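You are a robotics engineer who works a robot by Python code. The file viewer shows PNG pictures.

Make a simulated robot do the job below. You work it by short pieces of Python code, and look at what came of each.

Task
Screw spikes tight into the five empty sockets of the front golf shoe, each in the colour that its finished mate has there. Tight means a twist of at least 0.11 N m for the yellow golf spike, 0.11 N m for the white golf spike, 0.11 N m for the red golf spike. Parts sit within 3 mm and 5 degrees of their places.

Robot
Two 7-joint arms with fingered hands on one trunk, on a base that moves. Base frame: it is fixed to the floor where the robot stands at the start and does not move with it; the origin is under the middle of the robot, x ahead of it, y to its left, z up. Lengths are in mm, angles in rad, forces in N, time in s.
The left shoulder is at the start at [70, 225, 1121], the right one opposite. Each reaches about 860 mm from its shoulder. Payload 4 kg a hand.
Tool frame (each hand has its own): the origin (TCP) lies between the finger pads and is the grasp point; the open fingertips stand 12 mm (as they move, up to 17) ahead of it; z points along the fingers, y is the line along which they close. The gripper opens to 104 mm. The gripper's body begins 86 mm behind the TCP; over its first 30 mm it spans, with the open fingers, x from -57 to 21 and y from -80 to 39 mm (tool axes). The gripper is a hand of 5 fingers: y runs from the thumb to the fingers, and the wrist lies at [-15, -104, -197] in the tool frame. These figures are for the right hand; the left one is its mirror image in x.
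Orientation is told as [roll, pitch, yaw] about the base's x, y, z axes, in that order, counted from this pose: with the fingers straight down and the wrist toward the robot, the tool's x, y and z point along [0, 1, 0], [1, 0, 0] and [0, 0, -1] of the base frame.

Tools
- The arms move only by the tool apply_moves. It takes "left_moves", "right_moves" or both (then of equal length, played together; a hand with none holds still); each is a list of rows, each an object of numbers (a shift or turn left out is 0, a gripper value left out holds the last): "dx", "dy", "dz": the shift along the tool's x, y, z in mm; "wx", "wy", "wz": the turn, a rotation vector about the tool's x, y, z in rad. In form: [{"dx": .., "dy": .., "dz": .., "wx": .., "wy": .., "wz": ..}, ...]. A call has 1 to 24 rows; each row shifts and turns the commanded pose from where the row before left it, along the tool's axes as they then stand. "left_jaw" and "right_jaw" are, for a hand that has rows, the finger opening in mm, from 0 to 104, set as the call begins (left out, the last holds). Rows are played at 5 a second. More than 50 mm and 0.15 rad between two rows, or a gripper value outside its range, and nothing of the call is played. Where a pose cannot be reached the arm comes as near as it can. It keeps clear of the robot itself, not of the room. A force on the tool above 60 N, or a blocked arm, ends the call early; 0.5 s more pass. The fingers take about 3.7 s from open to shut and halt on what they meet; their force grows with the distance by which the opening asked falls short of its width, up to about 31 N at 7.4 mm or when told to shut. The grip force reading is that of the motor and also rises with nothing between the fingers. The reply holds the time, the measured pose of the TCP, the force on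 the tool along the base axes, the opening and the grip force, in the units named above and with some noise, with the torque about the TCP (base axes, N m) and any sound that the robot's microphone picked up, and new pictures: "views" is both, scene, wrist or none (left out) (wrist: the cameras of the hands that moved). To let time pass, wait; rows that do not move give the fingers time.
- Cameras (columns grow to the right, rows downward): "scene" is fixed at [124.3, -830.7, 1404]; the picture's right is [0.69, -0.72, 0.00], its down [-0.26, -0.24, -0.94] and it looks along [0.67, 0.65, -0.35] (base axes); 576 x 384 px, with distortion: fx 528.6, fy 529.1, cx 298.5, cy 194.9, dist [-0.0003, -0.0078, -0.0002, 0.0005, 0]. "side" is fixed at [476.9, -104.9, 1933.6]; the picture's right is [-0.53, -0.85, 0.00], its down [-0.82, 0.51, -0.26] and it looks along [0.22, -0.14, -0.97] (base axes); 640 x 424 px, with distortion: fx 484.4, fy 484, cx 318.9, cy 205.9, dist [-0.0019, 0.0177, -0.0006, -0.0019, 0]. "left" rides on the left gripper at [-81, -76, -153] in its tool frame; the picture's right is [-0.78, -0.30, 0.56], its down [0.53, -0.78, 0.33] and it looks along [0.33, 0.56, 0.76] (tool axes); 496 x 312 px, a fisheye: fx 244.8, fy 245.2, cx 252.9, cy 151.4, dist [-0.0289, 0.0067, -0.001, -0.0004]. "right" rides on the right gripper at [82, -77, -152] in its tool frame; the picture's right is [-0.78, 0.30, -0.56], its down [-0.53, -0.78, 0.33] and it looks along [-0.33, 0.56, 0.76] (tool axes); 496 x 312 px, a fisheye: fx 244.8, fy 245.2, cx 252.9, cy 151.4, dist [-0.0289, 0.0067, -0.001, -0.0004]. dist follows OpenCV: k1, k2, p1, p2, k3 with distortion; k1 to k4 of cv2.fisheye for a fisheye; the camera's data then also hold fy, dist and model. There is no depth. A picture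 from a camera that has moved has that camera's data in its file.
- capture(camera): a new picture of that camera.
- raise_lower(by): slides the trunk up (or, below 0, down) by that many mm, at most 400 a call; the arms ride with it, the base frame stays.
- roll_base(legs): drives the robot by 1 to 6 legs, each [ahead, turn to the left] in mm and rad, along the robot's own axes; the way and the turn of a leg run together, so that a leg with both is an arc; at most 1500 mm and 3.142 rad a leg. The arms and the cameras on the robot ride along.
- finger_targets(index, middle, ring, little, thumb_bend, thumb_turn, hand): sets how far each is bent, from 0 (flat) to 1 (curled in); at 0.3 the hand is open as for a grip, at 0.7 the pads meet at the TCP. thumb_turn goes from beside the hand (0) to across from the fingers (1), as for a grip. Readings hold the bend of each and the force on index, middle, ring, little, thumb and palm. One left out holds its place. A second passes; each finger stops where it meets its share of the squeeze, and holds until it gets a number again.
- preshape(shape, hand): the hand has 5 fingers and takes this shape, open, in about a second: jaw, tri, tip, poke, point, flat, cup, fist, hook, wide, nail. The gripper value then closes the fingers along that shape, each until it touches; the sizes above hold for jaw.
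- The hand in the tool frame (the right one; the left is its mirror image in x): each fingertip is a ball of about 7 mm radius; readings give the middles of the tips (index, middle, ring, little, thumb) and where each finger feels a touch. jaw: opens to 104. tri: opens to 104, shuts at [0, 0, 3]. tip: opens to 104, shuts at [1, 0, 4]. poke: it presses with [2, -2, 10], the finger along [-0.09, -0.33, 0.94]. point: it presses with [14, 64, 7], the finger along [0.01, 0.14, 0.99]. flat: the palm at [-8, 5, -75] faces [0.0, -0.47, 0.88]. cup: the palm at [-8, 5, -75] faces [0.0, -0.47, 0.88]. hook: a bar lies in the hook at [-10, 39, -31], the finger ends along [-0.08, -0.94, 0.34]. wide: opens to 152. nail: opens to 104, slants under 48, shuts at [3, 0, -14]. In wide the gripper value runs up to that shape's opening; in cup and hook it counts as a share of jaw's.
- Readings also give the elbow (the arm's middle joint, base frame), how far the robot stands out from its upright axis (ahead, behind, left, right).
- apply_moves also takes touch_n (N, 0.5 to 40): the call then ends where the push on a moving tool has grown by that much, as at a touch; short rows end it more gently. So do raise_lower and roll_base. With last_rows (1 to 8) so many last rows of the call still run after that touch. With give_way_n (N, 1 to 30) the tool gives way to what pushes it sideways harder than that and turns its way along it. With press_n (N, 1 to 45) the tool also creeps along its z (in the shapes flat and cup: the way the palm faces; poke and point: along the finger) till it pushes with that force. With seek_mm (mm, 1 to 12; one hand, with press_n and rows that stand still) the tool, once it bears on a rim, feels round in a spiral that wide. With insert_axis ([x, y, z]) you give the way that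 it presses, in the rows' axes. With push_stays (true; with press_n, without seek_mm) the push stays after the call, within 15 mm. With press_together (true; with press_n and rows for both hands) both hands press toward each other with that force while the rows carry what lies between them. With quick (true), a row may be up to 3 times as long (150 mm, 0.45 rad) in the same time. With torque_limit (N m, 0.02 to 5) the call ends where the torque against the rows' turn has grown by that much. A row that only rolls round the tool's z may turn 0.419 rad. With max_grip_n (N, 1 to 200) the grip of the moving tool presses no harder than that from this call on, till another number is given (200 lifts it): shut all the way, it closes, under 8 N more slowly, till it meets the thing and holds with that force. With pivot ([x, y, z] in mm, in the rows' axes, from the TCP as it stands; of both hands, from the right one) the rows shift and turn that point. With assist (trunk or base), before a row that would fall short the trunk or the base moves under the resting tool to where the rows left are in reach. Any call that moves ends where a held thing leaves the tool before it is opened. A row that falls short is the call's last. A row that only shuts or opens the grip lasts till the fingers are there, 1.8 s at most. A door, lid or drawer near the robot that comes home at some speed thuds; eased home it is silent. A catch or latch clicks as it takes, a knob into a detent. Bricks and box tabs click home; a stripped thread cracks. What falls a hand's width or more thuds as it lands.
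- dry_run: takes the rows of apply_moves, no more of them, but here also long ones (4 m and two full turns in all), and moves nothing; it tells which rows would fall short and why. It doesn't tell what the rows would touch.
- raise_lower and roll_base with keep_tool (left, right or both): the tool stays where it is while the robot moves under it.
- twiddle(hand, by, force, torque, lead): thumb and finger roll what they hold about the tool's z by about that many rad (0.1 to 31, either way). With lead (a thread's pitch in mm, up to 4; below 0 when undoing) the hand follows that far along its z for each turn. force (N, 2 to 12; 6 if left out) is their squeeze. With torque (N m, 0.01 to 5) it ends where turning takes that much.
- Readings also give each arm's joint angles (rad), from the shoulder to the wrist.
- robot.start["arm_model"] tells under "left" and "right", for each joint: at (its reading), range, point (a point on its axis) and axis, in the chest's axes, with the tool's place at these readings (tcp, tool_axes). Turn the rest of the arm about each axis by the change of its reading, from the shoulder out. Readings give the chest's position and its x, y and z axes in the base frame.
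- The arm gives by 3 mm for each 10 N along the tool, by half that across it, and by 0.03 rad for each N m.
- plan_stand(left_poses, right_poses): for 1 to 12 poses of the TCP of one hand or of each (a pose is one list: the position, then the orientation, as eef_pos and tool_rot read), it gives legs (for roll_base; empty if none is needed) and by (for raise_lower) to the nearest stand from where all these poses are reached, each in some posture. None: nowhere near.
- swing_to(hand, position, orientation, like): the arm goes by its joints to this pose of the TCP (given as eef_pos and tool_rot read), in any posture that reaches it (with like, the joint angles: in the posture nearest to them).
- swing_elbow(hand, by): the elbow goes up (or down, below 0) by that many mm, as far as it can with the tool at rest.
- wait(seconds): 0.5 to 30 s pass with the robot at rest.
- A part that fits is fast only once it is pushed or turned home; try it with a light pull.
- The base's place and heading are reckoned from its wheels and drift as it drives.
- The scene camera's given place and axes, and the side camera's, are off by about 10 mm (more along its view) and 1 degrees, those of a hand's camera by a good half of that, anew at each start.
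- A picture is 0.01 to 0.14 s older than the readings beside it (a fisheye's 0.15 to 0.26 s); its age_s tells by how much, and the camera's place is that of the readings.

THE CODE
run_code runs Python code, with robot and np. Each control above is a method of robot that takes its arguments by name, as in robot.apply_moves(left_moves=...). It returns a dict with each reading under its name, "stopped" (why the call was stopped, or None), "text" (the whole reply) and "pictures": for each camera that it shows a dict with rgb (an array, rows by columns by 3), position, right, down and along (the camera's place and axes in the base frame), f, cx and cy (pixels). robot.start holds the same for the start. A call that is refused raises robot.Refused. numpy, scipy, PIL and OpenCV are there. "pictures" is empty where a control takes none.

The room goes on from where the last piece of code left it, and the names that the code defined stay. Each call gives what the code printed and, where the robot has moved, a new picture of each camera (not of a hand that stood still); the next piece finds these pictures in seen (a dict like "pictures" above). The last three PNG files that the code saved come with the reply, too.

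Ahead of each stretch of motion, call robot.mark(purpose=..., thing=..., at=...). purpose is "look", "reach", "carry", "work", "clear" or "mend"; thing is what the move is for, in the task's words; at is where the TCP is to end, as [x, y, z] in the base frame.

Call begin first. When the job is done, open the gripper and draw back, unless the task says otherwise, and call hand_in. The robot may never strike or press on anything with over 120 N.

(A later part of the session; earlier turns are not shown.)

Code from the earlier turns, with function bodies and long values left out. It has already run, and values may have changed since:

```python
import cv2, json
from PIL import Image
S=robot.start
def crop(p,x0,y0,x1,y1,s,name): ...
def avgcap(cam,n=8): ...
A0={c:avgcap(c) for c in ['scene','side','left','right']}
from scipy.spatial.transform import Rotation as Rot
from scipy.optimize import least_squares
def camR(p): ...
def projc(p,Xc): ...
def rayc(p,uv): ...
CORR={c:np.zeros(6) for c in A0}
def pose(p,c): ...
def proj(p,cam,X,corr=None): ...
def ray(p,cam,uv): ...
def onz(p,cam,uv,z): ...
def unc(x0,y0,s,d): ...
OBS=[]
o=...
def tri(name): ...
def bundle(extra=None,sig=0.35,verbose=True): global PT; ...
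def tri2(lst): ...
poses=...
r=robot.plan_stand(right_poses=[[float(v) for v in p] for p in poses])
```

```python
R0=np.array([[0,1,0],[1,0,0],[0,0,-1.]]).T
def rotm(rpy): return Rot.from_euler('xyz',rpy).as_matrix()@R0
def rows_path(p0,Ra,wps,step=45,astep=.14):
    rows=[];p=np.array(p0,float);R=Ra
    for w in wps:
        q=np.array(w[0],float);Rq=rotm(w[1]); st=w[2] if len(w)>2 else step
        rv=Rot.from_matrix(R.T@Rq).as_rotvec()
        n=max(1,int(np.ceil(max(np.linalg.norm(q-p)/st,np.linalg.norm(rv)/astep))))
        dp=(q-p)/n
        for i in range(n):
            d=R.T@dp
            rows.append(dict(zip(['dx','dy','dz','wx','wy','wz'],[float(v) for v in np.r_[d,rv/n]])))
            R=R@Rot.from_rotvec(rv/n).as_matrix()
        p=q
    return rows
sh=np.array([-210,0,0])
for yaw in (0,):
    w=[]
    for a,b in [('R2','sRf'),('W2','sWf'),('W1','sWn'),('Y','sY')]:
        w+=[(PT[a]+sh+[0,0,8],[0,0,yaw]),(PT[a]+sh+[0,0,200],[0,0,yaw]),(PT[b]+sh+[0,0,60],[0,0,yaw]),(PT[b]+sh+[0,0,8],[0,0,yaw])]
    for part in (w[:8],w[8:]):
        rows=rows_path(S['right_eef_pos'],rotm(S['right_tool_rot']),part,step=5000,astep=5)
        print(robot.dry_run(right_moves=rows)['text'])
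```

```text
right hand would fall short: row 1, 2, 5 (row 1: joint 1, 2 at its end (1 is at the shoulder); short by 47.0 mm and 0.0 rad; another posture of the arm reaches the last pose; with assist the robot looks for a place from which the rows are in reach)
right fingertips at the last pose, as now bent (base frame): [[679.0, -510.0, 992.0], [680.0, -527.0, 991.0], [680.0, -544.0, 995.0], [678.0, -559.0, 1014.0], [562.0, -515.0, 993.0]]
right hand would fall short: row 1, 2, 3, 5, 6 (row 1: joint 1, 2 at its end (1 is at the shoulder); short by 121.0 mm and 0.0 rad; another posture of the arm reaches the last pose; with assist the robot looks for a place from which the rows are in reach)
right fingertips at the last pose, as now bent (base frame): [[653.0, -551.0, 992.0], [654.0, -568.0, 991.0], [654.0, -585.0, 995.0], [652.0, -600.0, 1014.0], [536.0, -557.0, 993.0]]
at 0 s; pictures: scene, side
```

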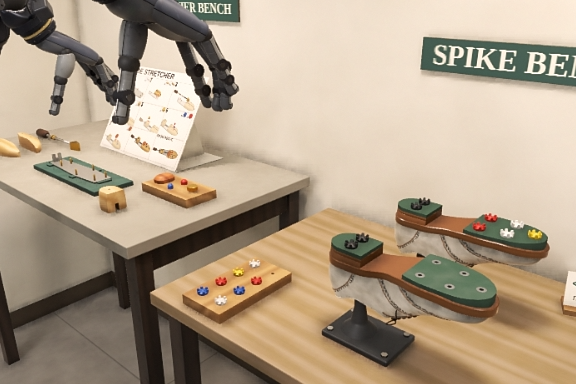

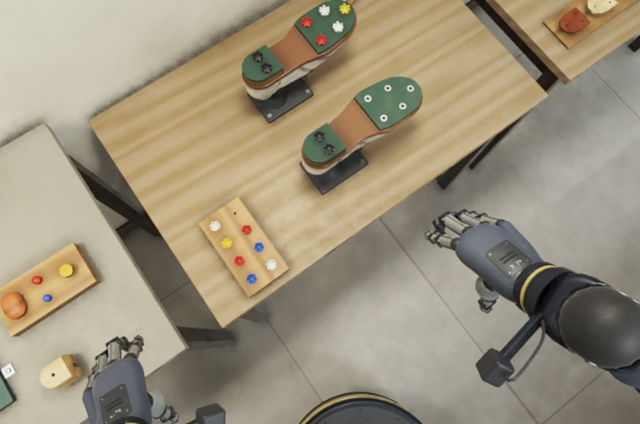

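```python
AM=S['arm_model']['right']
def fk(q,full=False):
    R=np.eye(3);t=np.zeros(3);pts=[]
    for i in range(7):
        a=np.array(AM['axis'][i]);p=np.array(AM['point'][i])
        pts.append(R@p+t)
        Ri=Rot.from_rotvec(a/np.linalg.norm(a)*(q[i]-AM['at'][i])).as_matrix()
        t=t+R@(p-Ri@p);R=R@Ri
    out=(R@np.array(AM['tcp'])+t,R@np.array(AM['tool_axes']).T)
    return out+(np.array(pts),) if full else out
lo,hi=np.array(AM['range']).T
def ik(p,R,q0,w=1.0):
    def f(q):
        a,b=fk(q); return np.r_[a-p,300*Rot.from_matrix(b.T@R).as_rotvec(),w*(q-q0)*.3]
    s=least_squares(f,np.clip(q0,lo+.01,hi-.01),bounds=(lo,hi)); return s.x,np.linalg.norm(s.fun[:6])
qn=np.array([0.9,0.7,-0.8,1.4,1.0,-1.0,0.5])
for bx,by,cz in [(210,0,1121),(210,0,1220),(210,0,1300)]:
  for yaw in (0,0.3):
    print('stand',bx,by,cz,'yaw',yaw)
    for k,dz in [('R2',8),('W2',8),('W1',8),('R1',8),('W2',200),('sRn',8),('sWf',8),('sY',8),('sY',60)]:
        q,e=ik(PT[k]+[0,0,dz]-np.array([bx,by,cz]),rotm([0,0,yaw]),qn)
        print(' ',k,dz,q.round(2),round(e,1),'elbow',(fk(q,True)[2][3]+[bx,by,cz]).round(0))
```

```text
stand 210 0 1121 yaw 0
  R2 8 [ 0.89  0.53 -1.    1.92  0.48 -1.59  1.03] 0.0 elbow [ 514. -377.  944.]
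  W2 8 [ 0.75  0.62 -1.    2.27  0.41 -1.76  1.16] 0.0 elbow [ 478. -402.  924.]
  W1 8 [ 0.99  0.34 -1.06  1.66  0.46 -1.54  1.02] 0.0 elbow [ 550. -317.  955.]
  R1 8 [ 0.86  0.42 -1.07  2.04  0.39 -1.75  1.15] 0.0 elbow [ 519. -345.  927.]
  W2 200 [ 1.37  0.59 -0.95  2.24  1.04 -2.01  1.32] 0.0 elbow [ 560. -395. 1077.]
  sRn 8 [ 1.02  1.24 -0.64  1.6   1.25 -1.35  0.23] 0.0 elbow [ 390. -533. 1073.]
  sWf 8 [ 1.17  1.07 -0.67  1.23  1.19 -1.35 -0.01] 0.0 elbow [ 442. -508. 1069.]
  sY 8 [ 1.12  1.15 -0.63  1.21  1.25 -1.35 -0.1 ] 0.0 elbow [ 418. -521. 1073.]
  sY 60 [ 1.28  1.11 -0.64  1.15  1.21 -1.47 -0.12] 0.0 elbow [ 436. -515. 1091.]
stand 210 0 1121 yaw 0.3
  R2 8 [ 0.9   0.61 -1.    1.91  0.65 -1.38  0.74] 0.0 elbow [ 506. -401.  955.]
  W2 8 [ 0.76  0.73 -0.99  2.27  0.57 -1.52  0.9 ] 0.0 elbow [ 465. -432.  942.]
  W1 8 [ 1.    0.41 -1.06  1.66  0.62 -1.36  0.73] 0.0 elbow [ 545. -340.  961.]
  R1 8 [ 0.87  0.52 -1.06  2.05  0.54 -1.53  0.9 ] 0.0 elbow [ 511. -374.  938.]
  W2 200 [ 1.32  0.67 -0.88  2.24  1.12 -1.82  1.  ] 0.0 elbow [ 543. -417. 1066.]
  sRn 8 [ 1.01  1.2  -0.58  1.48  1.42 -1.36 -0.16] 0.0 elbow [ 398. -529. 1067.]
  sWf 8 [ 1.2   1.02 -0.62  1.07  1.33 -1.41 -0.41] 0.0 elbow [ 456. -500. 1070.]
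  sY 8 [ 1.17  1.08 -0.58  1.04  1.38 -1.43 -0.51] 0.0 elbow [ 437. -512. 1073.]
  sY 60 [ 1.34  1.05 -0.6   0.97  1.32 -1.54 -0.51] 0.0 elbow [ 454. -505. 1097.]
stand 210 0 1220 yaw 0
  R2 8 [ 0.7   0.5  -1.03  1.78  0.3  -1.38  1.02] 0.0 elbow [ 479. -369.  999.]
  W2 8 [ 0.51  0.61 -1.03  2.12  0.18 -1.52  1.12] 0.0 elbow [ 427. -400.  981.]
  W1 8 [ 0.82  0.31 -1.08  1.52  0.31 -1.34  1.02] 0.0 elbow [ 520. -308. 1009.]
  R1 8 [ 0.65  0.42 -1.1   1.9   0.19 -1.53  1.13] 0.0 elbow [ 474. -343.  980.]
  W2 200 [ 1.02  0.59 -0.96  2.31  0.7  -1.94  1.22] 0.0 elbow [ 527. -396. 1082.]
  sRn 8 [ 0.82  1.28 -0.72  1.62  1.21 -1.07  0.27] 0.0 elbow [ 369. -537. 1157.]
  sWf 8 [ 0.95  1.09 -0.69  1.25  1.21 -1.12  0.  ] 0.0 elbow [ 421. -512. 1137.]
  sY 8 [ 0.89  1.17 -0.64  1.23  1.3  -1.1  -0.1 ] 0.0 elbow [ 397. -525. 1145.]
  sY 60 [ 1.    1.17 -0.63  1.23  1.28 -1.23 -0.1 ] 0.0 elbow [ 406. -524. 1159.]
stand 210 0 1220 yaw 0.3
  R2 8 [ 0.72  0.58 -1.03  1.78  0.49 -1.18  0.72] 0.0 elbow [ 476. -391. 1012.]
  W2 8 [ 0.53  0.71 -1.02  2.12  0.34 -1.29  0.86] 0.0 elbow [ 422. -426.  999.]
  W1 8 [ 0.83  0.38 -1.08  1.53  0.48 -1.16  0.71] 0.0 elbow [ 518. -331. 1016.]
  R1 8 [ 0.66  0.51 -1.09  1.92  0.34 -1.32  0.86] 0.0 elbow [ 470. -369.  991.]
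  W2 200 [ 1.02  0.71 -0.93  2.31  0.84 -1.69  0.96] 0.0 elbow [ 508. -428. 1094.]
  sRn 8 [ 0.79  1.24 -0.64  1.5   1.44 -1.09 -0.19] 0.0 elbow [ 375. -533. 1148.]
  sWf 8 [ 0.97  1.03 -0.61  1.1   1.37 -1.21 -0.45] 0.0 elbow [ 437. -502. 1132.]
  sY 8 [ 0.91  1.09 -0.55  1.06  1.44 -1.22 -0.56] 0.0 elbow [ 417. -514. 1136.]
  sY 60 [ 1.04  1.1  -0.56  1.06  1.41 -1.33 -0.52] 0.0 elbow [ 426. -514. 1154.]
stand 210 0 1300 yaw 0
  R2 8 [ 0.58  0.45 -1.03  1.61  0.18 -1.19  1.02] 0.0 elbow [ 456. -353. 1051.]
  W2 8 [ 0.38  0.57 -1.04  1.93  0.04 -1.31  1.12] 0.0 elbow [ 395. -388. 1036.]
  W1 8 [ 0.72  0.26 -1.09  1.34  0.2  -1.15  1.02] 0.0 elbow [ 499. -292. 1062.]
  R1 8 [ 0.52  0.39 -1.1   1.73  0.06 -1.33  1.13] 0.0 elbow [ 443. -333. 1034.]
  W2 200 [ 0.78  0.61 -1.    2.28  0.45 -1.79  1.17] 0.0 elbow [ 485. -401. 1110.]
  sRn 8 [ 0.7   1.24 -0.79  1.56  1.15 -0.88  0.29] 0.0 elbow [ 367. -533. 1217.]
  sWf 8 [ 0.82  1.06 -0.72  1.19  1.2  -0.95 -0.02] 0.0 elbow [ 417. -506. 1192.]
  sY 8 [ 0.75  1.13 -0.66  1.17  1.31 -0.93 -0.14] 0.0 elbow [ 395. -518. 1199.]
  sY 60 [ 0.83  1.16 -0.65  1.22  1.31 -1.04 -0.11] 0.0 elbow [ 395. -523. 1217.]
stand 210 0 1300 yaw 0.3
  R2 8 [ 0.6   0.52 -1.04  1.6   0.37 -1.    0.7 ] 0.0 elbow [ 456. -374. 1063.]
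  W2 8 [ 0.39  0.65 -1.03  1.93  0.2  -1.1   0.83] 0.0 elbow [ 394. -411. 1052.]
  W1 8 [ 0.73  0.32 -1.09  1.35  0.39 -0.98  0.69] 0.0 elbow [ 499. -313. 1068.]
  R1 8 [ 0.53  0.46 -1.09  1.74  0.22 -1.13  0.83] 0.0 elbow [ 442. -356. 1043.]
  W2 200 [ 0.79  0.73 -0.98  2.28  0.61 -1.55  0.91] 0.0 elbow [ 471. -432. 1127.]
  sRn 8 [ 0.65  1.2  -0.68  1.45  1.42 -0.91 -0.24] 0.0 elbow [ 372. -528. 1205.]
  sWf 8 [ 0.83  0.98 -0.6   1.03  1.39 -1.06 -0.53] 0.0 elbow [ 433. -494. 1183.]
  sY 8 [ 0.77  1.04 -0.53  0.99  1.46 -1.08 -0.65] 0.0 elbow [ 415. -504. 1186.]
  sY 60 [ 0.86  1.08 -0.54  1.05  1.45 -1.17 -0.58] 0.0 elbow [ 415. -511. 1206.]
at 0 s; pictures: none, as the robot has not moved
```

```python
ch=np.array([211,0,1121])
q0=np.array(S['right_joint angles'])
for dz in (110,160):
    q1,e=ik(PT['R2']+[0,0,dz]-ch,rotm([0,0,0.3]),qn)
    print(q1.round(2))
    for s in np.linspace(0,1,11):
        p,R,pts=fk(q0+(q1-q0)*s,True); print(round(s,1),(p+ch).round(0),R[:,2].round(2),(pts[3]+ch).round(0))
def show(r,h='right'):
    print('t',r['clock'],'stopped:',r['stopped'])
    for k in ['eef_pos','tool_rot','force','wrist_torque','gripper_width','gripper_force','finger forces','fingertips','joint angles']:
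        print('  ',k,r.get(h+'_'+k))
    print('  ',r['text'].split('\n')[-1])
robot.mark(purpose='reach',thing='red golf spike',at=[761,-101,836])
r=robot.roll_base(legs=[[210,0]]); print(r['text'])
```

```text
[ 1.12  0.6  -0.95  1.95  0.85 -1.56  0.77]
0.0 [ 654. -319. 1271.] [ 0. -0. -1.] [ 306. -474. 1337.]
0.1 [ 651. -395. 1239.] [ 0.01  0.06 -1.  ] [ 286. -508. 1292.]
0.2 [ 649. -448. 1189.] [ 0.01  0.12 -0.99] [ 277. -533. 1241.]
0.3 [ 653. -475. 1130.] [-0.02  0.19 -0.98] [ 280. -549. 1188.]
0.4 [ 665. -474. 1069.] [-0.05  0.24 -0.97] [ 296. -555. 1136.]
0.5 [ 684. -448. 1014.] [-0.09  0.27 -0.96] [ 324. -551. 1088.]
0.6 [ 708. -401.  971.] [-0.13  0.27 -0.95] [ 360. -538. 1048.]
0.7 [ 732. -337.  942.] [-0.15  0.24 -0.96] [ 404. -515. 1020.]
0.8 [ 751. -262.  929.] [-0.15  0.17 -0.97] [ 451. -483. 1003.]
0.9 [ 761. -182.  930.] [-0.1   0.09 -0.99] [ 497. -444. 1000.]
1.0 [ 761. -101.  940.] [-0.  0. -1.] [ 538. -399. 1009.]
[ 1.23  0.59 -0.93  1.93  0.94 -1.64  0.77]
0.0 [ 654. -319. 1271.] [ 0. -0. -1.] [ 306. -474. 1337.]
0.1 [ 648. -394. 1243.] [ 0.02  0.07 -1.  ] [ 284. -508. 1292.]
0.2 [ 644. -445. 1197.] [ 0.02  0.14 -0.99] [ 274. -533. 1240.]
0.3 [ 647. -470. 1142.] [-0.    0.21 -0.98] [ 278. -549. 1186.]
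0.4 [ 661. -469. 1086.] [-0.04  0.27 -0.96] [ 296. -555. 1134.]
0.5 [ 682. -442. 1037.] [-0.08  0.31 -0.95] [ 327. -551. 1088.]
0.6 [ 708. -394. 1000.] [-0.12  0.31 -0.94] [ 367. -537. 1052.]
0.7 [ 732. -330.  978.] [-0.14  0.28 -0.95] [ 414. -513. 1028.]
0.8 [ 752. -256.  971.] [-0.14  0.21 -0.97] [ 463. -480. 1018.]
0.9 [ 762. -179.  976.] [-0.1   0.11 -0.99] [ 511. -441. 1022.]
1.0 [ 761. -101.  990.] [-0.  0. -1.] [ 552. -395. 1039.]
clock: 2.1
left_eef_pos: [769.8, 114.6, 1191.9]
left_tool_rot: [0.001, 0.002, -0.004]
left_force: [0.7, -0.5, 0.2]
left_wrist_torque: [-0.02, 0.03, -0.01]
left_gripper_width: 103.8
left_gripper_force: 0.0
left_shape: jaw
left_bend: [0.3, 0.3, 0.3, 0.3, 0.3, 0.97]
left_finger forces: [0.0, 0.0, 0.0, 0.1, 0.1, 0.1]
left_fingertips: [[-5.8, 57.7, 2.3], [11.0, 58.3, 3.7], [27.9, 59.9, -0.2], [42.9, 57.1, -19.5], [-0.1, -59.7, 2.5]]
left_joint angles: [1.728, 0.433, -0.89, 1.623, 1.108, -2.011, 0.93]
left_elbow: [594.3, 348.6, 1180.4]
right_eef_pos: [664.5, -321.2, 1268.4]
right_tool_rot: [0.0, 0.002, -0.003]
right_force: [-0.2, -0.9, 0.8]
right_wrist_torque: [-0.02, 0.04, 0.0]
right_gripper_width: 103.7
right_gripper_force: 0.0
right_shape: jaw
right_bend: [0.3, 0.3, 0.3, 0.3, 0.3, 0.97]
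right_finger forces: [0.1, 0.0, 0.1, 0.1, 0.0, 0.1]
right_fingertips: [[5.8, 58.3, 2.6], [-11.0, 58.7, 4.4], [-27.8, 58.7, 0.5], [-43.1, 57.1, -18.9], [-0.3, -58.6, 1.8]]
right_joint angles: [-0.045, 2.246, 0.698, 1.702, 2.059, -1.405, 0.531]
right_elbow: [314.9, -473.2, 1334.8]
trunk travel left (down, up): [-616.0, 324.0]
robot x, y, heading: [219.3, -1.7, -0.007]
stands out: [625.0, 270.0, 428.0, 555.0]
chest position: [221.9, -0.8, 1120.4]
chest axes: [[1.0, -0.0034, -0.0016], [0.0034, 1.0, 0.0001], [0.0016, -0.0001, 1.0]]
at 2 s; pictures: scene, right, left, side
```

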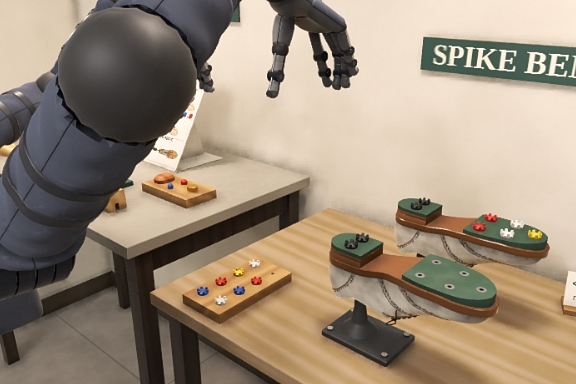

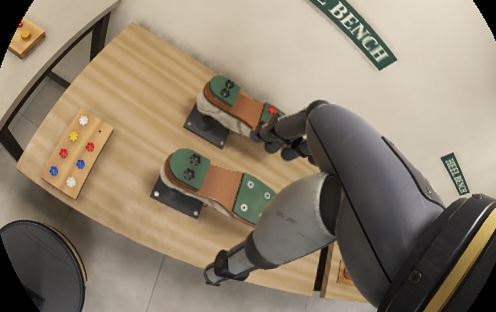

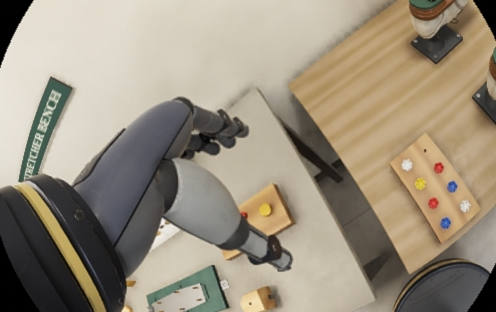

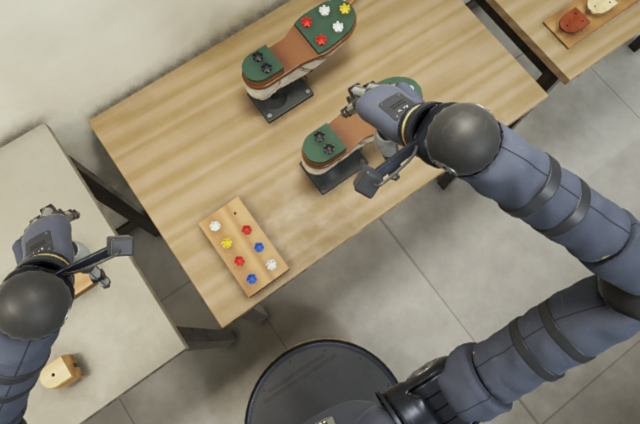

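```python
A1={c:avgcap(c) for c in ['scene','side','left','right']}
r1=r
ch=np.array(r['chest position']);CR=np.array(r['chest axes']).T
for tgt in ([750,-130,1060],[745,-140,1090],[740,-150,1120]):
    q1,e=ik(CR.T@(np.array(tgt)-ch),CR.T@rotm([0,0,0.3]),qn)
    print(tgt,q1.round(2))
    for s in np.linspace(.4,1,7):
        p,R,pts=fk(q0+(q1-q0)*s,True); print(' ',round(s,1),(p+ch).round(0),(p+ch+R@[6,65,10]).round(0),(pts[3]+ch).round(0))
crop(A1['right'],30,60,300,240,5,'a.png')
crop(A1['left'],370,100,496,260,7,'b.png')
crop(A1['scene'],250,0,380,110,8,'c.png')
```

```text
[750, -130, 1060] [ 1.38  0.64 -0.86  1.95  1.12 -1.75  0.76]
  0.4 [ 657. -458. 1118.] [ 721. -466. 1103.] [ 303. -556. 1141.]
  0.5 [ 677. -433. 1078.] [ 741. -438. 1062.] [ 334. -553. 1099.]
  0.6 [ 702. -390. 1050.] [ 765. -389. 1033.] [ 376. -541. 1067.]
  0.7 [ 725. -332. 1036.] [ 788. -325. 1020.] [ 424. -520. 1049.]
  0.8 [ 743. -266. 1036.] [ 806. -253. 1020.] [ 474. -491. 1045.]
  0.9 [ 752. -196. 1045.] [ 813. -177. 1032.] [ 522. -454. 1056.]
  1.0 [ 751. -128. 1061.] [ 811. -103. 1051.] [ 562. -411. 1081.]
[745, -140, 1090] [ 1.44  0.65 -0.84  1.93  1.18 -1.79  0.75]
  0.4 [ 653. -457. 1131.] [ 717. -464. 1117.] [ 301. -555. 1143.]
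  0.5 [ 673. -433. 1094.] [ 737. -437. 1079.] [ 334. -553. 1102.]
  0.6 [ 697. -391. 1070.] [ 761. -389. 1054.] [ 376. -542. 1072.]
  0.7 [ 720. -335. 1059.] [ 784. -327. 1044.] [ 425. -521. 1056.]
  0.8 [ 738. -271. 1062.] [ 801. -257. 1047.] [ 476. -493. 1056.]
  0.9 [ 747. -204. 1073.] [ 808. -184. 1061.] [ 523. -457. 1071.]
  1.0 [ 746. -138. 1091.] [ 806. -113. 1081.] [ 562. -414. 1099.]
[740, -150, 1120] [ 1.51  0.66 -0.82  1.9   1.23 -1.83  0.73]
  0.4 [ 648. -457. 1143.] [ 713. -464. 1131.] [ 300. -555. 1144.]
  0.5 [ 668. -434. 1110.] [ 733. -437. 1096.] [ 333. -553. 1104.]
  0.6 [ 692. -393. 1089.] [ 757. -391. 1074.] [ 377. -542. 1076.]
  0.7 [ 716. -339. 1082.] [ 780. -330. 1067.] [ 427. -522. 1063.]
  0.8 [ 733. -277. 1087.] [ 796. -262. 1073.] [ 478. -494. 1066.]
  0.9 [ 742. -212. 1101.] [ 803. -191. 1089.] [ 524. -458. 1085.]
  1.0 [ 741. -148. 1121.] [ 801. -123. 1111.] [ 562. -416. 1118.]
at 2 s; pictures: a.png, b.png, c.png
```

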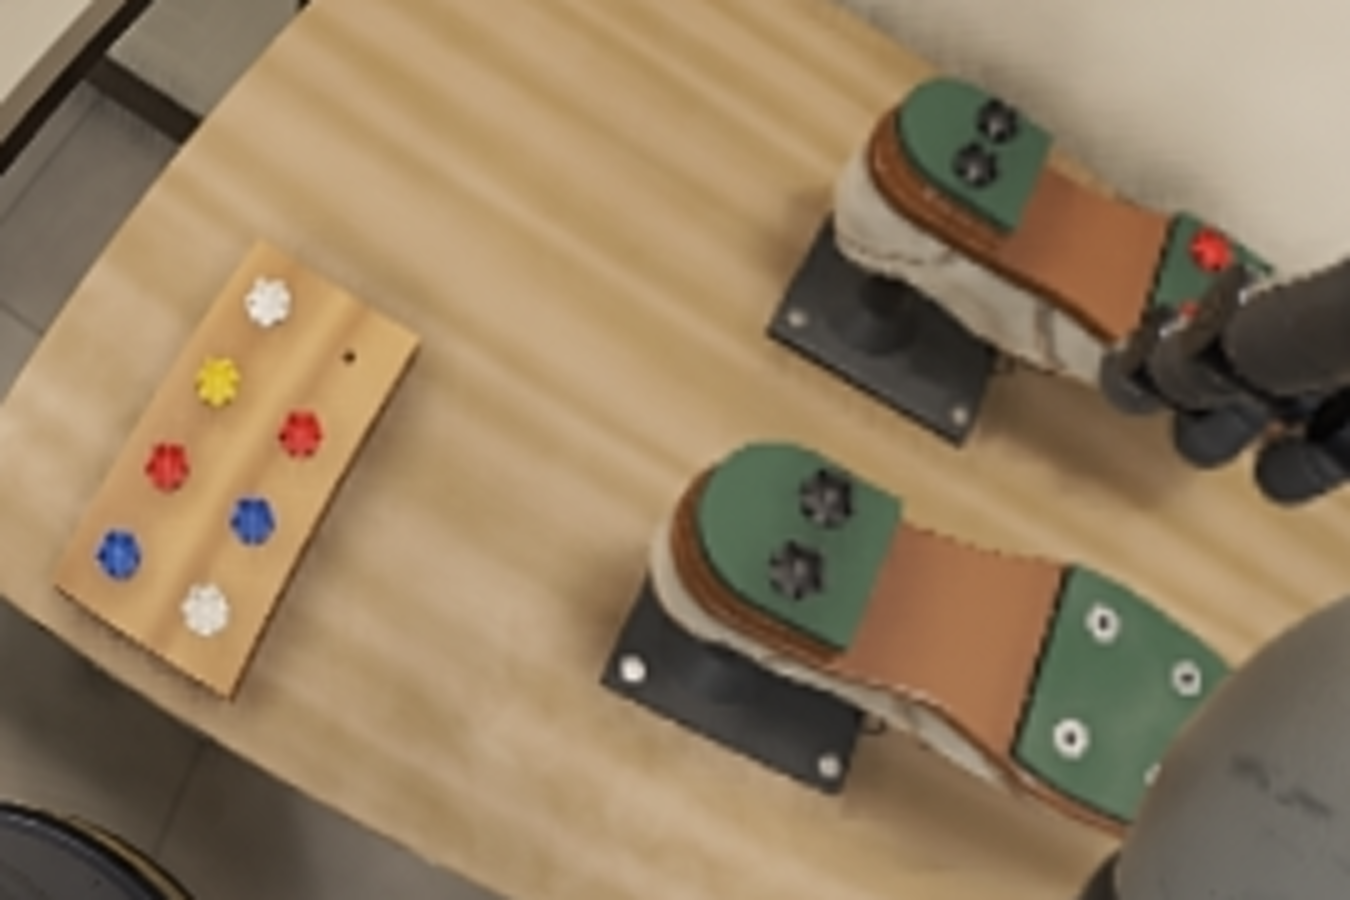

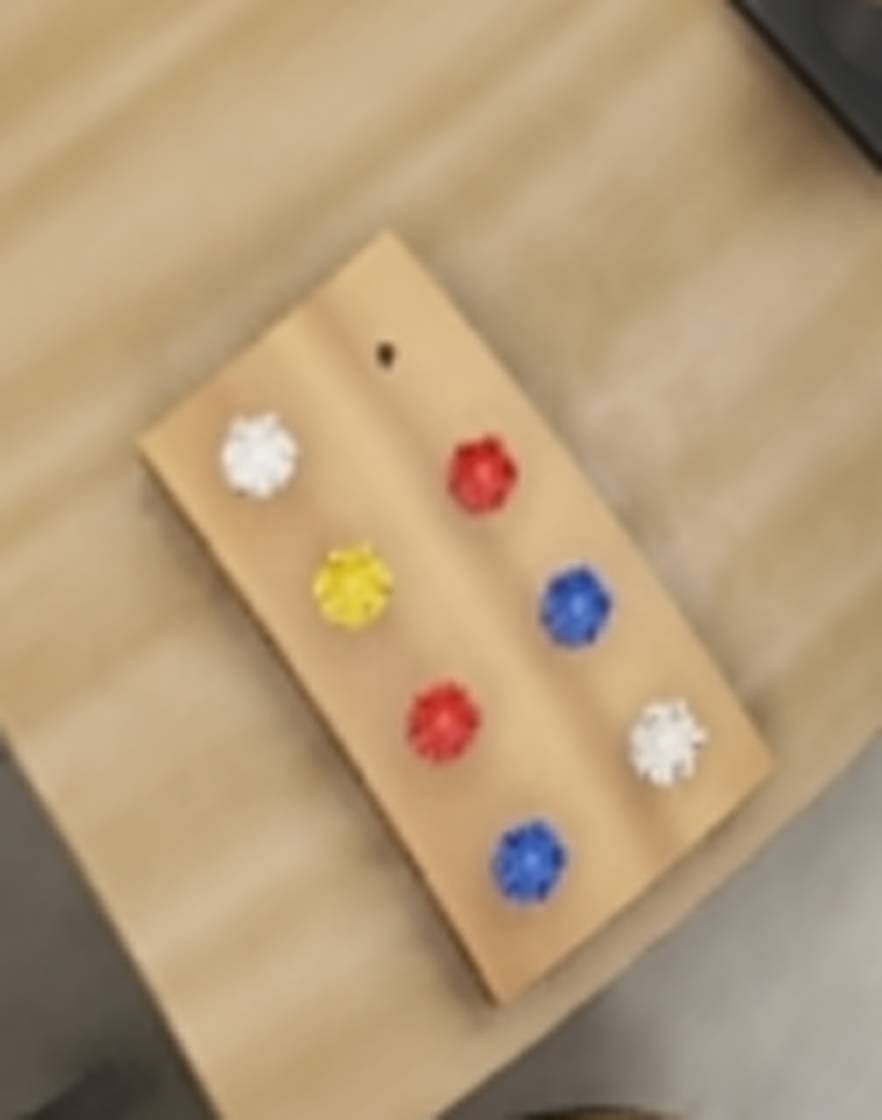

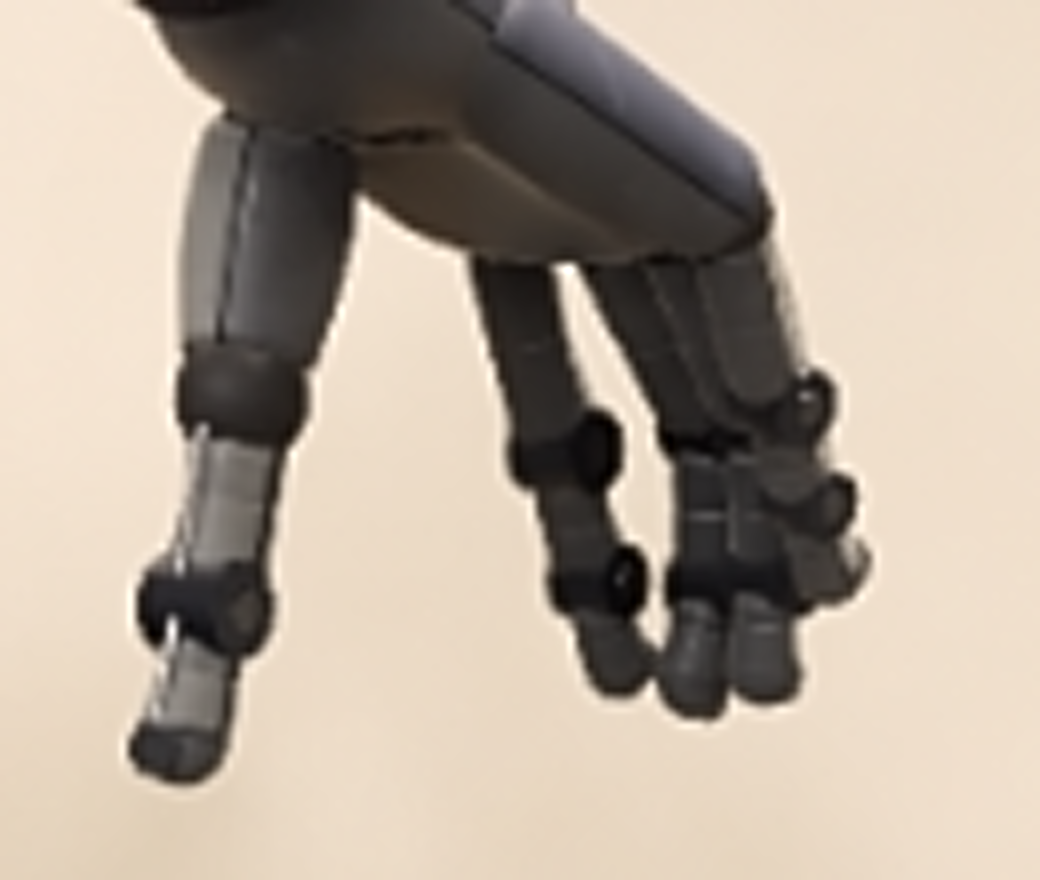

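```python
r=robot.preshape(shape='tip',hand='right'); show(r)
tgt=[740,-150,1120]
q1,e=ik(CR.T@(np.array(tgt)-ch),CR.T@rotm([0,0,0.3]),qn)
r=robot.swing_to(hand='right',position=tgt,orientation=[0,0,0.3],like=[float(v) for v in q1]); print(r['text'])
A2={c:avgcap(c) for c in ['scene','side','right']}; r2=r
crop(A2['right'],0,0,496,312,3,'a.png')
```

```text
t 3.0 stopped: None
   eef_pos [662.8, -321.7, 1270.0]
   tool_rot [0.0, 0.0, -0.003]
   force [0.5, 0.7, -0.1]
   wrist_torque [0.0, 0.02, -0.01]
   gripper_width 97.8
   gripper_force 0.1
   finger forces [0.0, 0.1, 0.1, 0.0, 0.0, 0.0]
   fingertips [[0.1, 58.1, 2.0], [-9.6, -3.7, -42.9], [-25.0, -7.9, -50.7], [-37.3, -9.2, -55.2], [-0.3, -58.6, 1.8]]
   joint angles [-0.045, 2.246, 0.698, 1.702, 2.059, -1.405, 0.532]
   chest axes: [[1.0, -0.0034, -0.0001], [0.0034, 1.0, 0.0001], [0.0001, -0.0001, 1.0]]
clock: 6.8
left_eef_pos: [768.5, 115.4, 1193.2]
left_tool_rot: [0.001, 0.0, -0.004]
left_force: [0.4, -0.9, -0.3]
left_wrist_torque: [-0.01, 0.0, -0.02]
left_gripper_width: 103.8
left_gripper_force: 0.0
left_shape: jaw
left_bend: [0.3, 0.3, 0.3, 0.3, 0.3, 0.97]
left_finger forces: [0.0, 0.1, 0.1, 0.0, 0.0, 0.0]
left_fingertips: [[-5.8, 57.7, 2.3], [11.0, 58.3, 3.7], [27.9, 59.9, -0.2], [42.9, 57.1, -19.5], [-0.1, -59.7, 2.5]]
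left_joint angles: [1.731, 0.436, -0.895, 1.623, 1.112, -2.005, 0.934]
left_elbow: [592.6, 349.3, 1183.1]
right_eef_pos: [740.1, -150.4, 1120.5]
right_tool_rot: [0.001, -0.002, 0.302]
right_force: [0.8, 0.0, 0.1]
right_wrist_torque: [0.0, 0.01, -0.02]
right_gripper_width: 97.8
right_gripper_force: 0.1
right_shape: tip
right_bend: [0.31, 0.93, 0.95, 0.96, 0.3, 0.97]
right_finger forces: [0.0, 0.1, 0.1, 0.0, 0.0, 0.1]
right_fingertips: [[0.1, 58.1, 2.0], [-9.3, -3.9, -46.7], [-25.2, -8.4, -55.3], [-36.2, -7.6, -61.0], [-0.5, -60.2, 2.4]]
right_joint angles: [1.525, 0.672, -0.845, 1.892, 1.25, -1.803, 0.733]
right_elbow: [561.6, -416.3, 1121.4]
trunk travel left (down, up): [-616.0, 324.0]
robot x, y, heading: [219.2, -1.7, -0.007]
stands out: [624.0, 270.0, 429.0, 498.0]
chest position: [221.3, -1.6, 1119.6]
chest axes: [[1.0, -0.0035, -0.0002], [0.0035, 1.0, 0.0002], [0.0002, -0.0002, 1.0]]
at 8 s; pictures: scene, right, side, a.png
```

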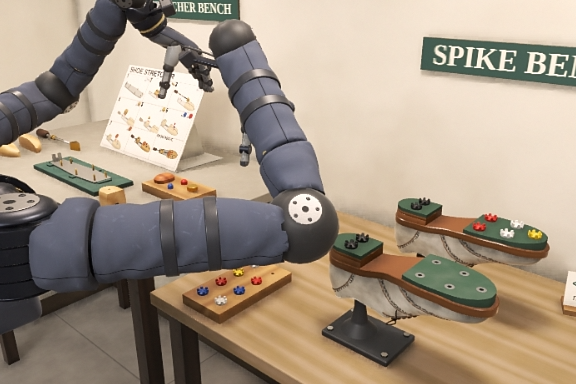

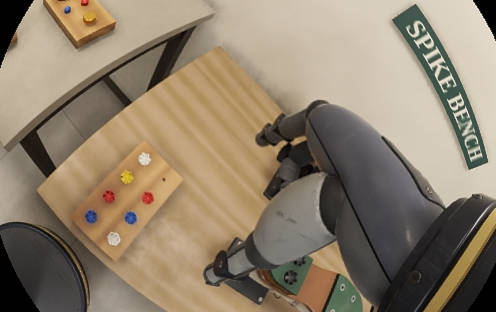

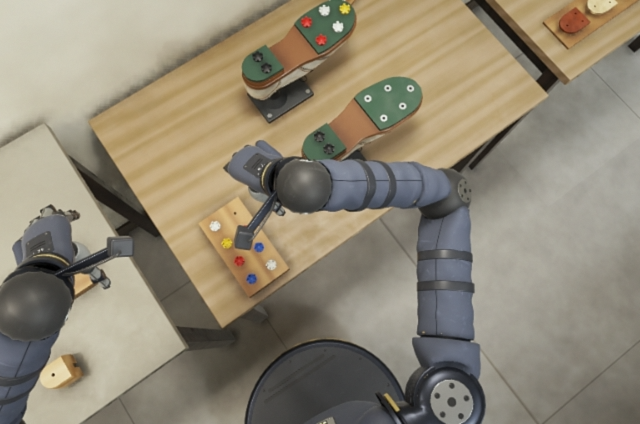

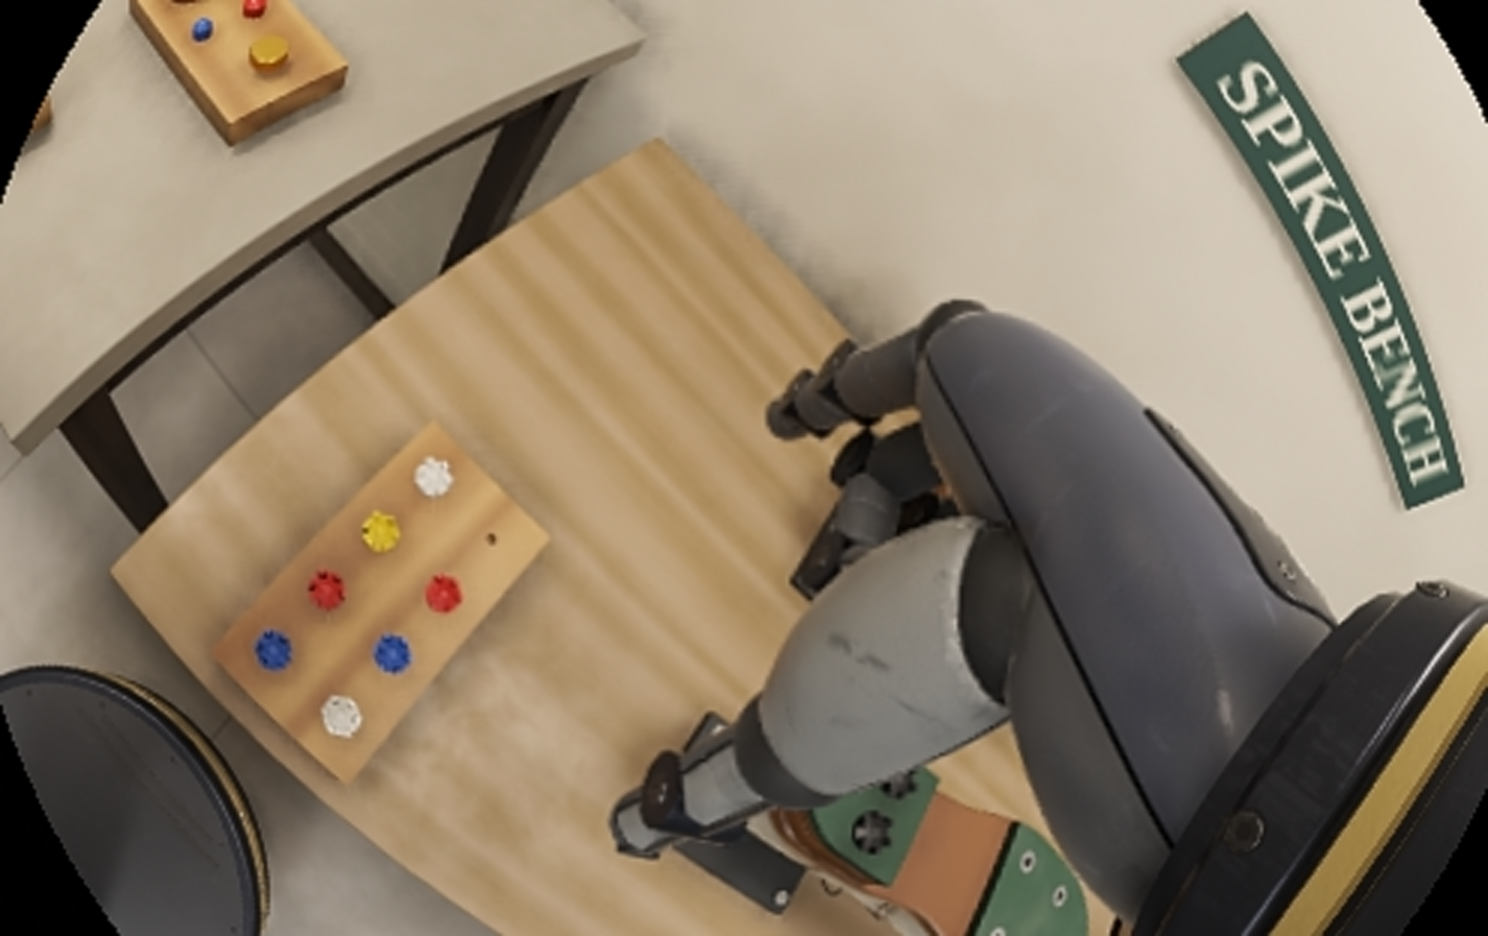

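```python
for _,p,_ in OBS: p['pre']=True
o=unc(30,60,5,dict(W1=(268,302),Y=(218,381),R1=(167,466),B1=(119,554),H=(349,356),R2=(300,434),B2=(252,520),W2=(206,609),hf=(827,498),hn=(796,570),mhf=(998,121),mhn=(975,166),mRf=(1210,250),sRf=(1103,623),sRn=(1071,738),sWf=(1187,678),b1=(632,668),b2=(829,766),mb1=(797,317),mb2=(959,414),hcf=(903,498),hcn=(845,650),fcf=(1075,565)))
OBS.append(('right',A1['right'],o))
o=unc(370,100,7,dict(W1=(259,455),Y=(353,586),R1=(443,722),B1=(529,861),H=(386,354),R2=(482,475),B2=(576,606),W2=(666,743)))
OBS.append(('left',A1['left'],o))
o=unc(0,0,3,dict(W1=(433.5,477),Y=(380.5,531.5),R1=(326.5,590),B1=(273,650),H=(491,538.5),R2=(443.5,593.5),B2=(392.5,653.5),W2=(341.5,716),hn=(871,832),sRf=(1027,861),sWf=(1059.5,895),b2=(782,896)))
OBS.append(('right',A2['right'],o))
TOBS=[]  # (picture, point in the tool frame, pixel)
def camtool(p,r):
    Rt=rotm(r['right_tool_rot']); return Rt.T@camR(p), Rt.T@(p['position']-np.array(r['right_eef_pos']))
print(camtool(S['pictures']['right'],S)); print(camtool(A2['right'],r2))
RCT,TCT=camtool(S['pictures']['right'],S)
PTOOL=dict(S['pictures']['right']);PTOOL.update(position=TCT,right=RCT[:,0],down=RCT[:,1],along=RCT[:,2])
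def toolpose(p):
    Rt=camR(p)@RCT.T; return Rt,p['position']-Rt@TCT
DR=np.zeros(3)
def bundle(sig=0.3,verbose=True,extra=None):
    global PT,DR
    names=sorted({k for _,_,o in OBS for k in o}); names=[n for n in names if tri(n) is not None]
    cams=list(CORR); nv=len(OBS); k0=27+6*nv
    x0=np.r_[np.concatenate([CORR[c] for c in cams]),DR,np.zeros(6*nv),np.concatenate([PT.get(n,tri(n)) for n in names])]
    def f(x):
        C={c:x[6*i:6*i+6] for i,c in enumerate(cams)}; X=dict(zip(names,x[k0:].reshape(-1,3))); dr=x[24:27]; V=x[27:k0].reshape(-1,6)
        r=[]
        for j,(cam,p,o) in enumerate(OBS):
            ks=[k for k in o if k in X]; XX=np.array([X[k] for k in ks]); hand=cam in('left','right')
            if hand and p.get('pre'): XX=Rot.from_rotvec([0,0,dr[2]]).apply(XX)+[dr[0],dr[1],0]
            r.append(((proj(p,cam,XX,C[cam]+(V[j] if hand else 0))-np.array([o[k] for k in ks]))/sig).ravel())
        for X_t,uv,s in TOBS: r.append((proj(PTOOL,'right',X_t,C['right'])[0]-uv)/s)
        r.append(dr/[3,2,.004]); r.append((V/[.3,.3,.3,.001,.001,.001]).ravel())
        for c in cams:
            s=1 if c in('scene','side') else .55
            r.append(C[c]/(s*np.array([6,6,10,.01,.01,.01])))
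        for g in (['W1','Y','R1','B1','R2','B2','W2'],['H','c1','c2','c3','c4'],['b1','b2','b3','mb1','mb2'],['sRf','sRn','sWf','sWn','sY']):
            z=np.array([X[k][2] for k in g if k in X]); r.append((z-z.mean())/.3)
        if extra: r.append(extra(X,C))
        return np.concatenate(r)
    s=least_squares(f,x0,loss='soft_l1',f_scale=2,x_scale='jac',max_nfev=25)
    for i,c in enumerate(cams): CORR[c]=s.x[6*i:6*i+6]
    DR=s.x[24:27];PT=dict(zip(names,s.x[k0:].reshape(-1,3)))
    sd=np.sqrt(np.diag(np.linalg.inv(s.jac.T@s.jac)))
    if verbose:
        print('rms',np.sqrt(np.mean(s.fun**2)),'drift',DR.round(4))
        for i,c in enumerate(cams): print(c,CORR[c].round(4),sd[6*i:6*i+6].round(4))
        for i,n in enumerate(names):
            if n[0] in 'sRWYHB': print(n,PT[n].round(1),sd[k0+3*i:k0+3+3*i].round(1))
bundle()
tips=np.array(r2['right_fingertips'])
print(proj(PTOOL,'right',tips[[0,4]]))
def overlay(p,cam,x0,y0,x1,y1,s,name,pts=(),curves=()):
    c=cv2.resize(p['rgb'][y0:y1,x0:x1],None,fx=s,fy=s,interpolation=cv2.INTER_CUBIC)
    T=lambda uv:((np.atleast_2d(uv)-[x0,y0]+.5)*s-.5)
    for uv in pts:
        for q in T(uv): cv2.drawMarker(c,(int(round(q[0])),int(round(q[1]))),(0,255,255),cv2.MARKER_CROSS,10,1)
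    for uv in curves: cv2.polylines(c,[np.round(T(uv)*16).astype(np.int32)],True,(0,255,0),1,cv2.LINE_AA,4)
    Image.fromarray(c).save(name)
def ball(X,rad=7):
    R,t=pose(PTOOL,CORR['right']); d=X-t; d/=np.linalg.norm(d); a=np.cross(d,[0,0,1]);a/=np.linalg.norm(a);b=np.cross(d,a)
    th=np.linspace(0,2*np.pi,40); return proj(PTOOL,'right',X+rad*(np.outer(np.cos(th),a)+np.outer(np.sin(th),b)))
overlay(A2['right'],'right',190,110,310,300,6,'a.png',curves=[ball(tips[0]),ball(tips[4])])
```

```text
(array([[-0.77646407, -0.53417338, -0.33430875],
       [ 0.29531112, -0.77709913,  0.55579518],
       [-0.55668204,  0.3328299 ,  0.76113689]]), array([  81.5522371 ,  -76.03704771, -151.4       ]))
(array([[-0.77616458, -0.53401857, -0.33525023],
       [ 0.29655995, -0.77839469,  0.55331175],
       [-0.55643575,  0.33003919,  0.76253091]]), array([  82.28925899,  -76.2196945 , -150.07052538]))
rms 0.5262376957832356 drift [-2.8309  0.9403 -0.0002]
scene [ 0.0714  3.6852  1.809  -0.0133  0.003  -0.0109] [3.442  3.8386 4.1801 0.0028 0.0033 0.0028]
side [ 2.9789 -0.1515 10.6965 -0.0002  0.0104 -0.0042] [3.5355 3.5321 3.9466 0.0033 0.0033 0.0031]
left [-0.2104  4.5961 -3.7298 -0.009  -0.0079  0.0061] [2.4357 2.9731 3.7246 0.0037 0.0043 0.0034]
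right [11.3412 -1.2451  5.4536 -0.0037  0.0016  0.0006] [3.0485 2.0432 3.3165 0.0028 0.0025 0.0027]
B1 [658.4 -56.8 827.9] [2.9 2.4 4.6]
B2 [ 712.1 -106.9  827.9] [3.1 2.5 4.6]
H [811.9 -99.4 823.5] [3.6 2.6 4.6]
R1 [708.1 -53.1 827.9] [3.1 2.4 4.6]
R2 [ 762.  -103.1  827.8] [3.3 2.5 4.6]
W1 [808.4 -45.6 828. ] [3.5 2.6 4.6]
W2 [ 662.5 -110.6  828.2] [3.  2.4 4.6]
Y [758.3 -49.3 828. ] [3.3 2.5 4.6]
sRf [ 834.2 -466.2  984.7] [3.5 3.3 4. ]
sRn [ 778.3 -469.8  984.8] [3.3 3.2 4. ]
sWf [ 832.3 -516.5  984.7] [3.6 3.5 4. ]
sWn [ 780.7 -519.8  984.7] [3.4 3.4 4. ]
sY [ 806.3 -557.9  984.7] [3.5 3.6 4. ]
[[259.5330821  140.79151681]
 [210.37297677 274.98153381]]
at 8 s; pictures: a.png
```

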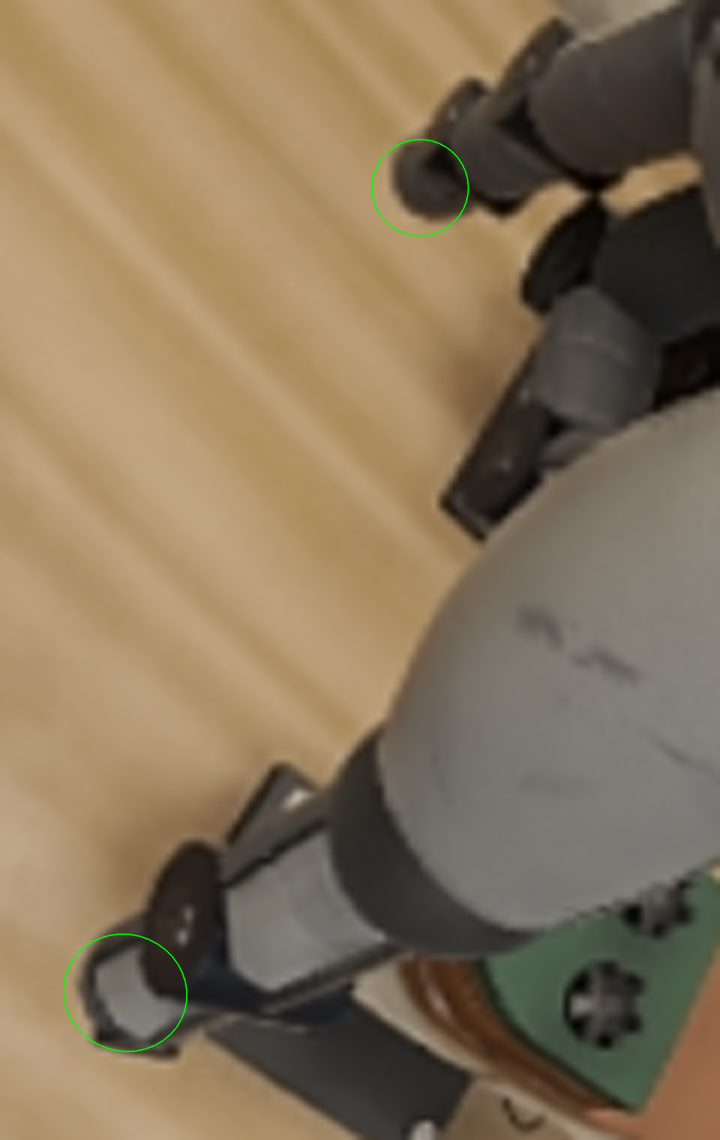

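```python
u=unc(190,110,6,dict(i=(434,178),t=(138,990)))
TOBS+= [(tips[0],u['i'],.8),(tips[4],u['t'],1.2)]
bundle(verbose=False); print(CORR['right'],PT['R2'])
CMD=dict(p=np.array(tgt,float),rpy=np.array([0,0,0.3]))
def go(wps,jaw=None,**kw):
    global last
    rows=rows_path(CMD['p'],rotm(CMD['rpy']),wps)
    a=dict(right_moves=rows,**kw)
    if jaw is not None: a['right_jaw']=jaw
    last=robot.apply_moves(**a)
    CMD['p']=np.array(wps[-1][0],float);CMD['rpy']=np.array(wps[-1][1],float)
    if last['stopped']: CMD['p']=np.array(last['right_eef_pos']);CMD['rpy']=np.array(last['right_tool_rot'])
    show(last); return last
YB=[0,0,0.3]
r3=go([([PT['R2'][0],PT['R2'][1],905],YB,40),([PT['R2'][0],PT['R2'][1],870],YB,18)],jaw=40)
A3={c:avgcap(c) for c in ['scene','side','left','right']}
crop(A3['right'],70,80,330,312,5,'a.png')
```

```text
[ 9.46377775 -0.16930728  6.64241652 -0.00410131  0.0015758   0.00047208] [ 760.92679721 -102.95546057  825.88448334]
t 12.3 stopped: None
   eef_pos [758.9, -102.2, 869.4]
   tool_rot [0.0, -0.001, 0.3]
   force [-1.0, 1.0, 0.1]
   wrist_torque [0.03, 0.0, -0.03]
   gripper_width 39.8
   gripper_force 0.1
   finger forces [0.1, 0.0, 0.1, 0.0, 0.0, 0.1]
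   fingertips [[-0.3, 27.6, 3.7], [-9.3, -3.9, -46.7], [-25.0, -6.9, -54.8], [-36.2, -7.6, -61.0], [-0.5, -28.0, 2.9]]
   joint angles [1.056, 0.674, -1.114, 1.974, 0.761, -1.391, 0.843]
   chest axes: [[1.0, -0.0034, -0.0003], [0.0034, 1.0, 0.0], [0.0003, 0.0, 1.0]]
at 12 s; pictures: scene, right, side, a.png
```

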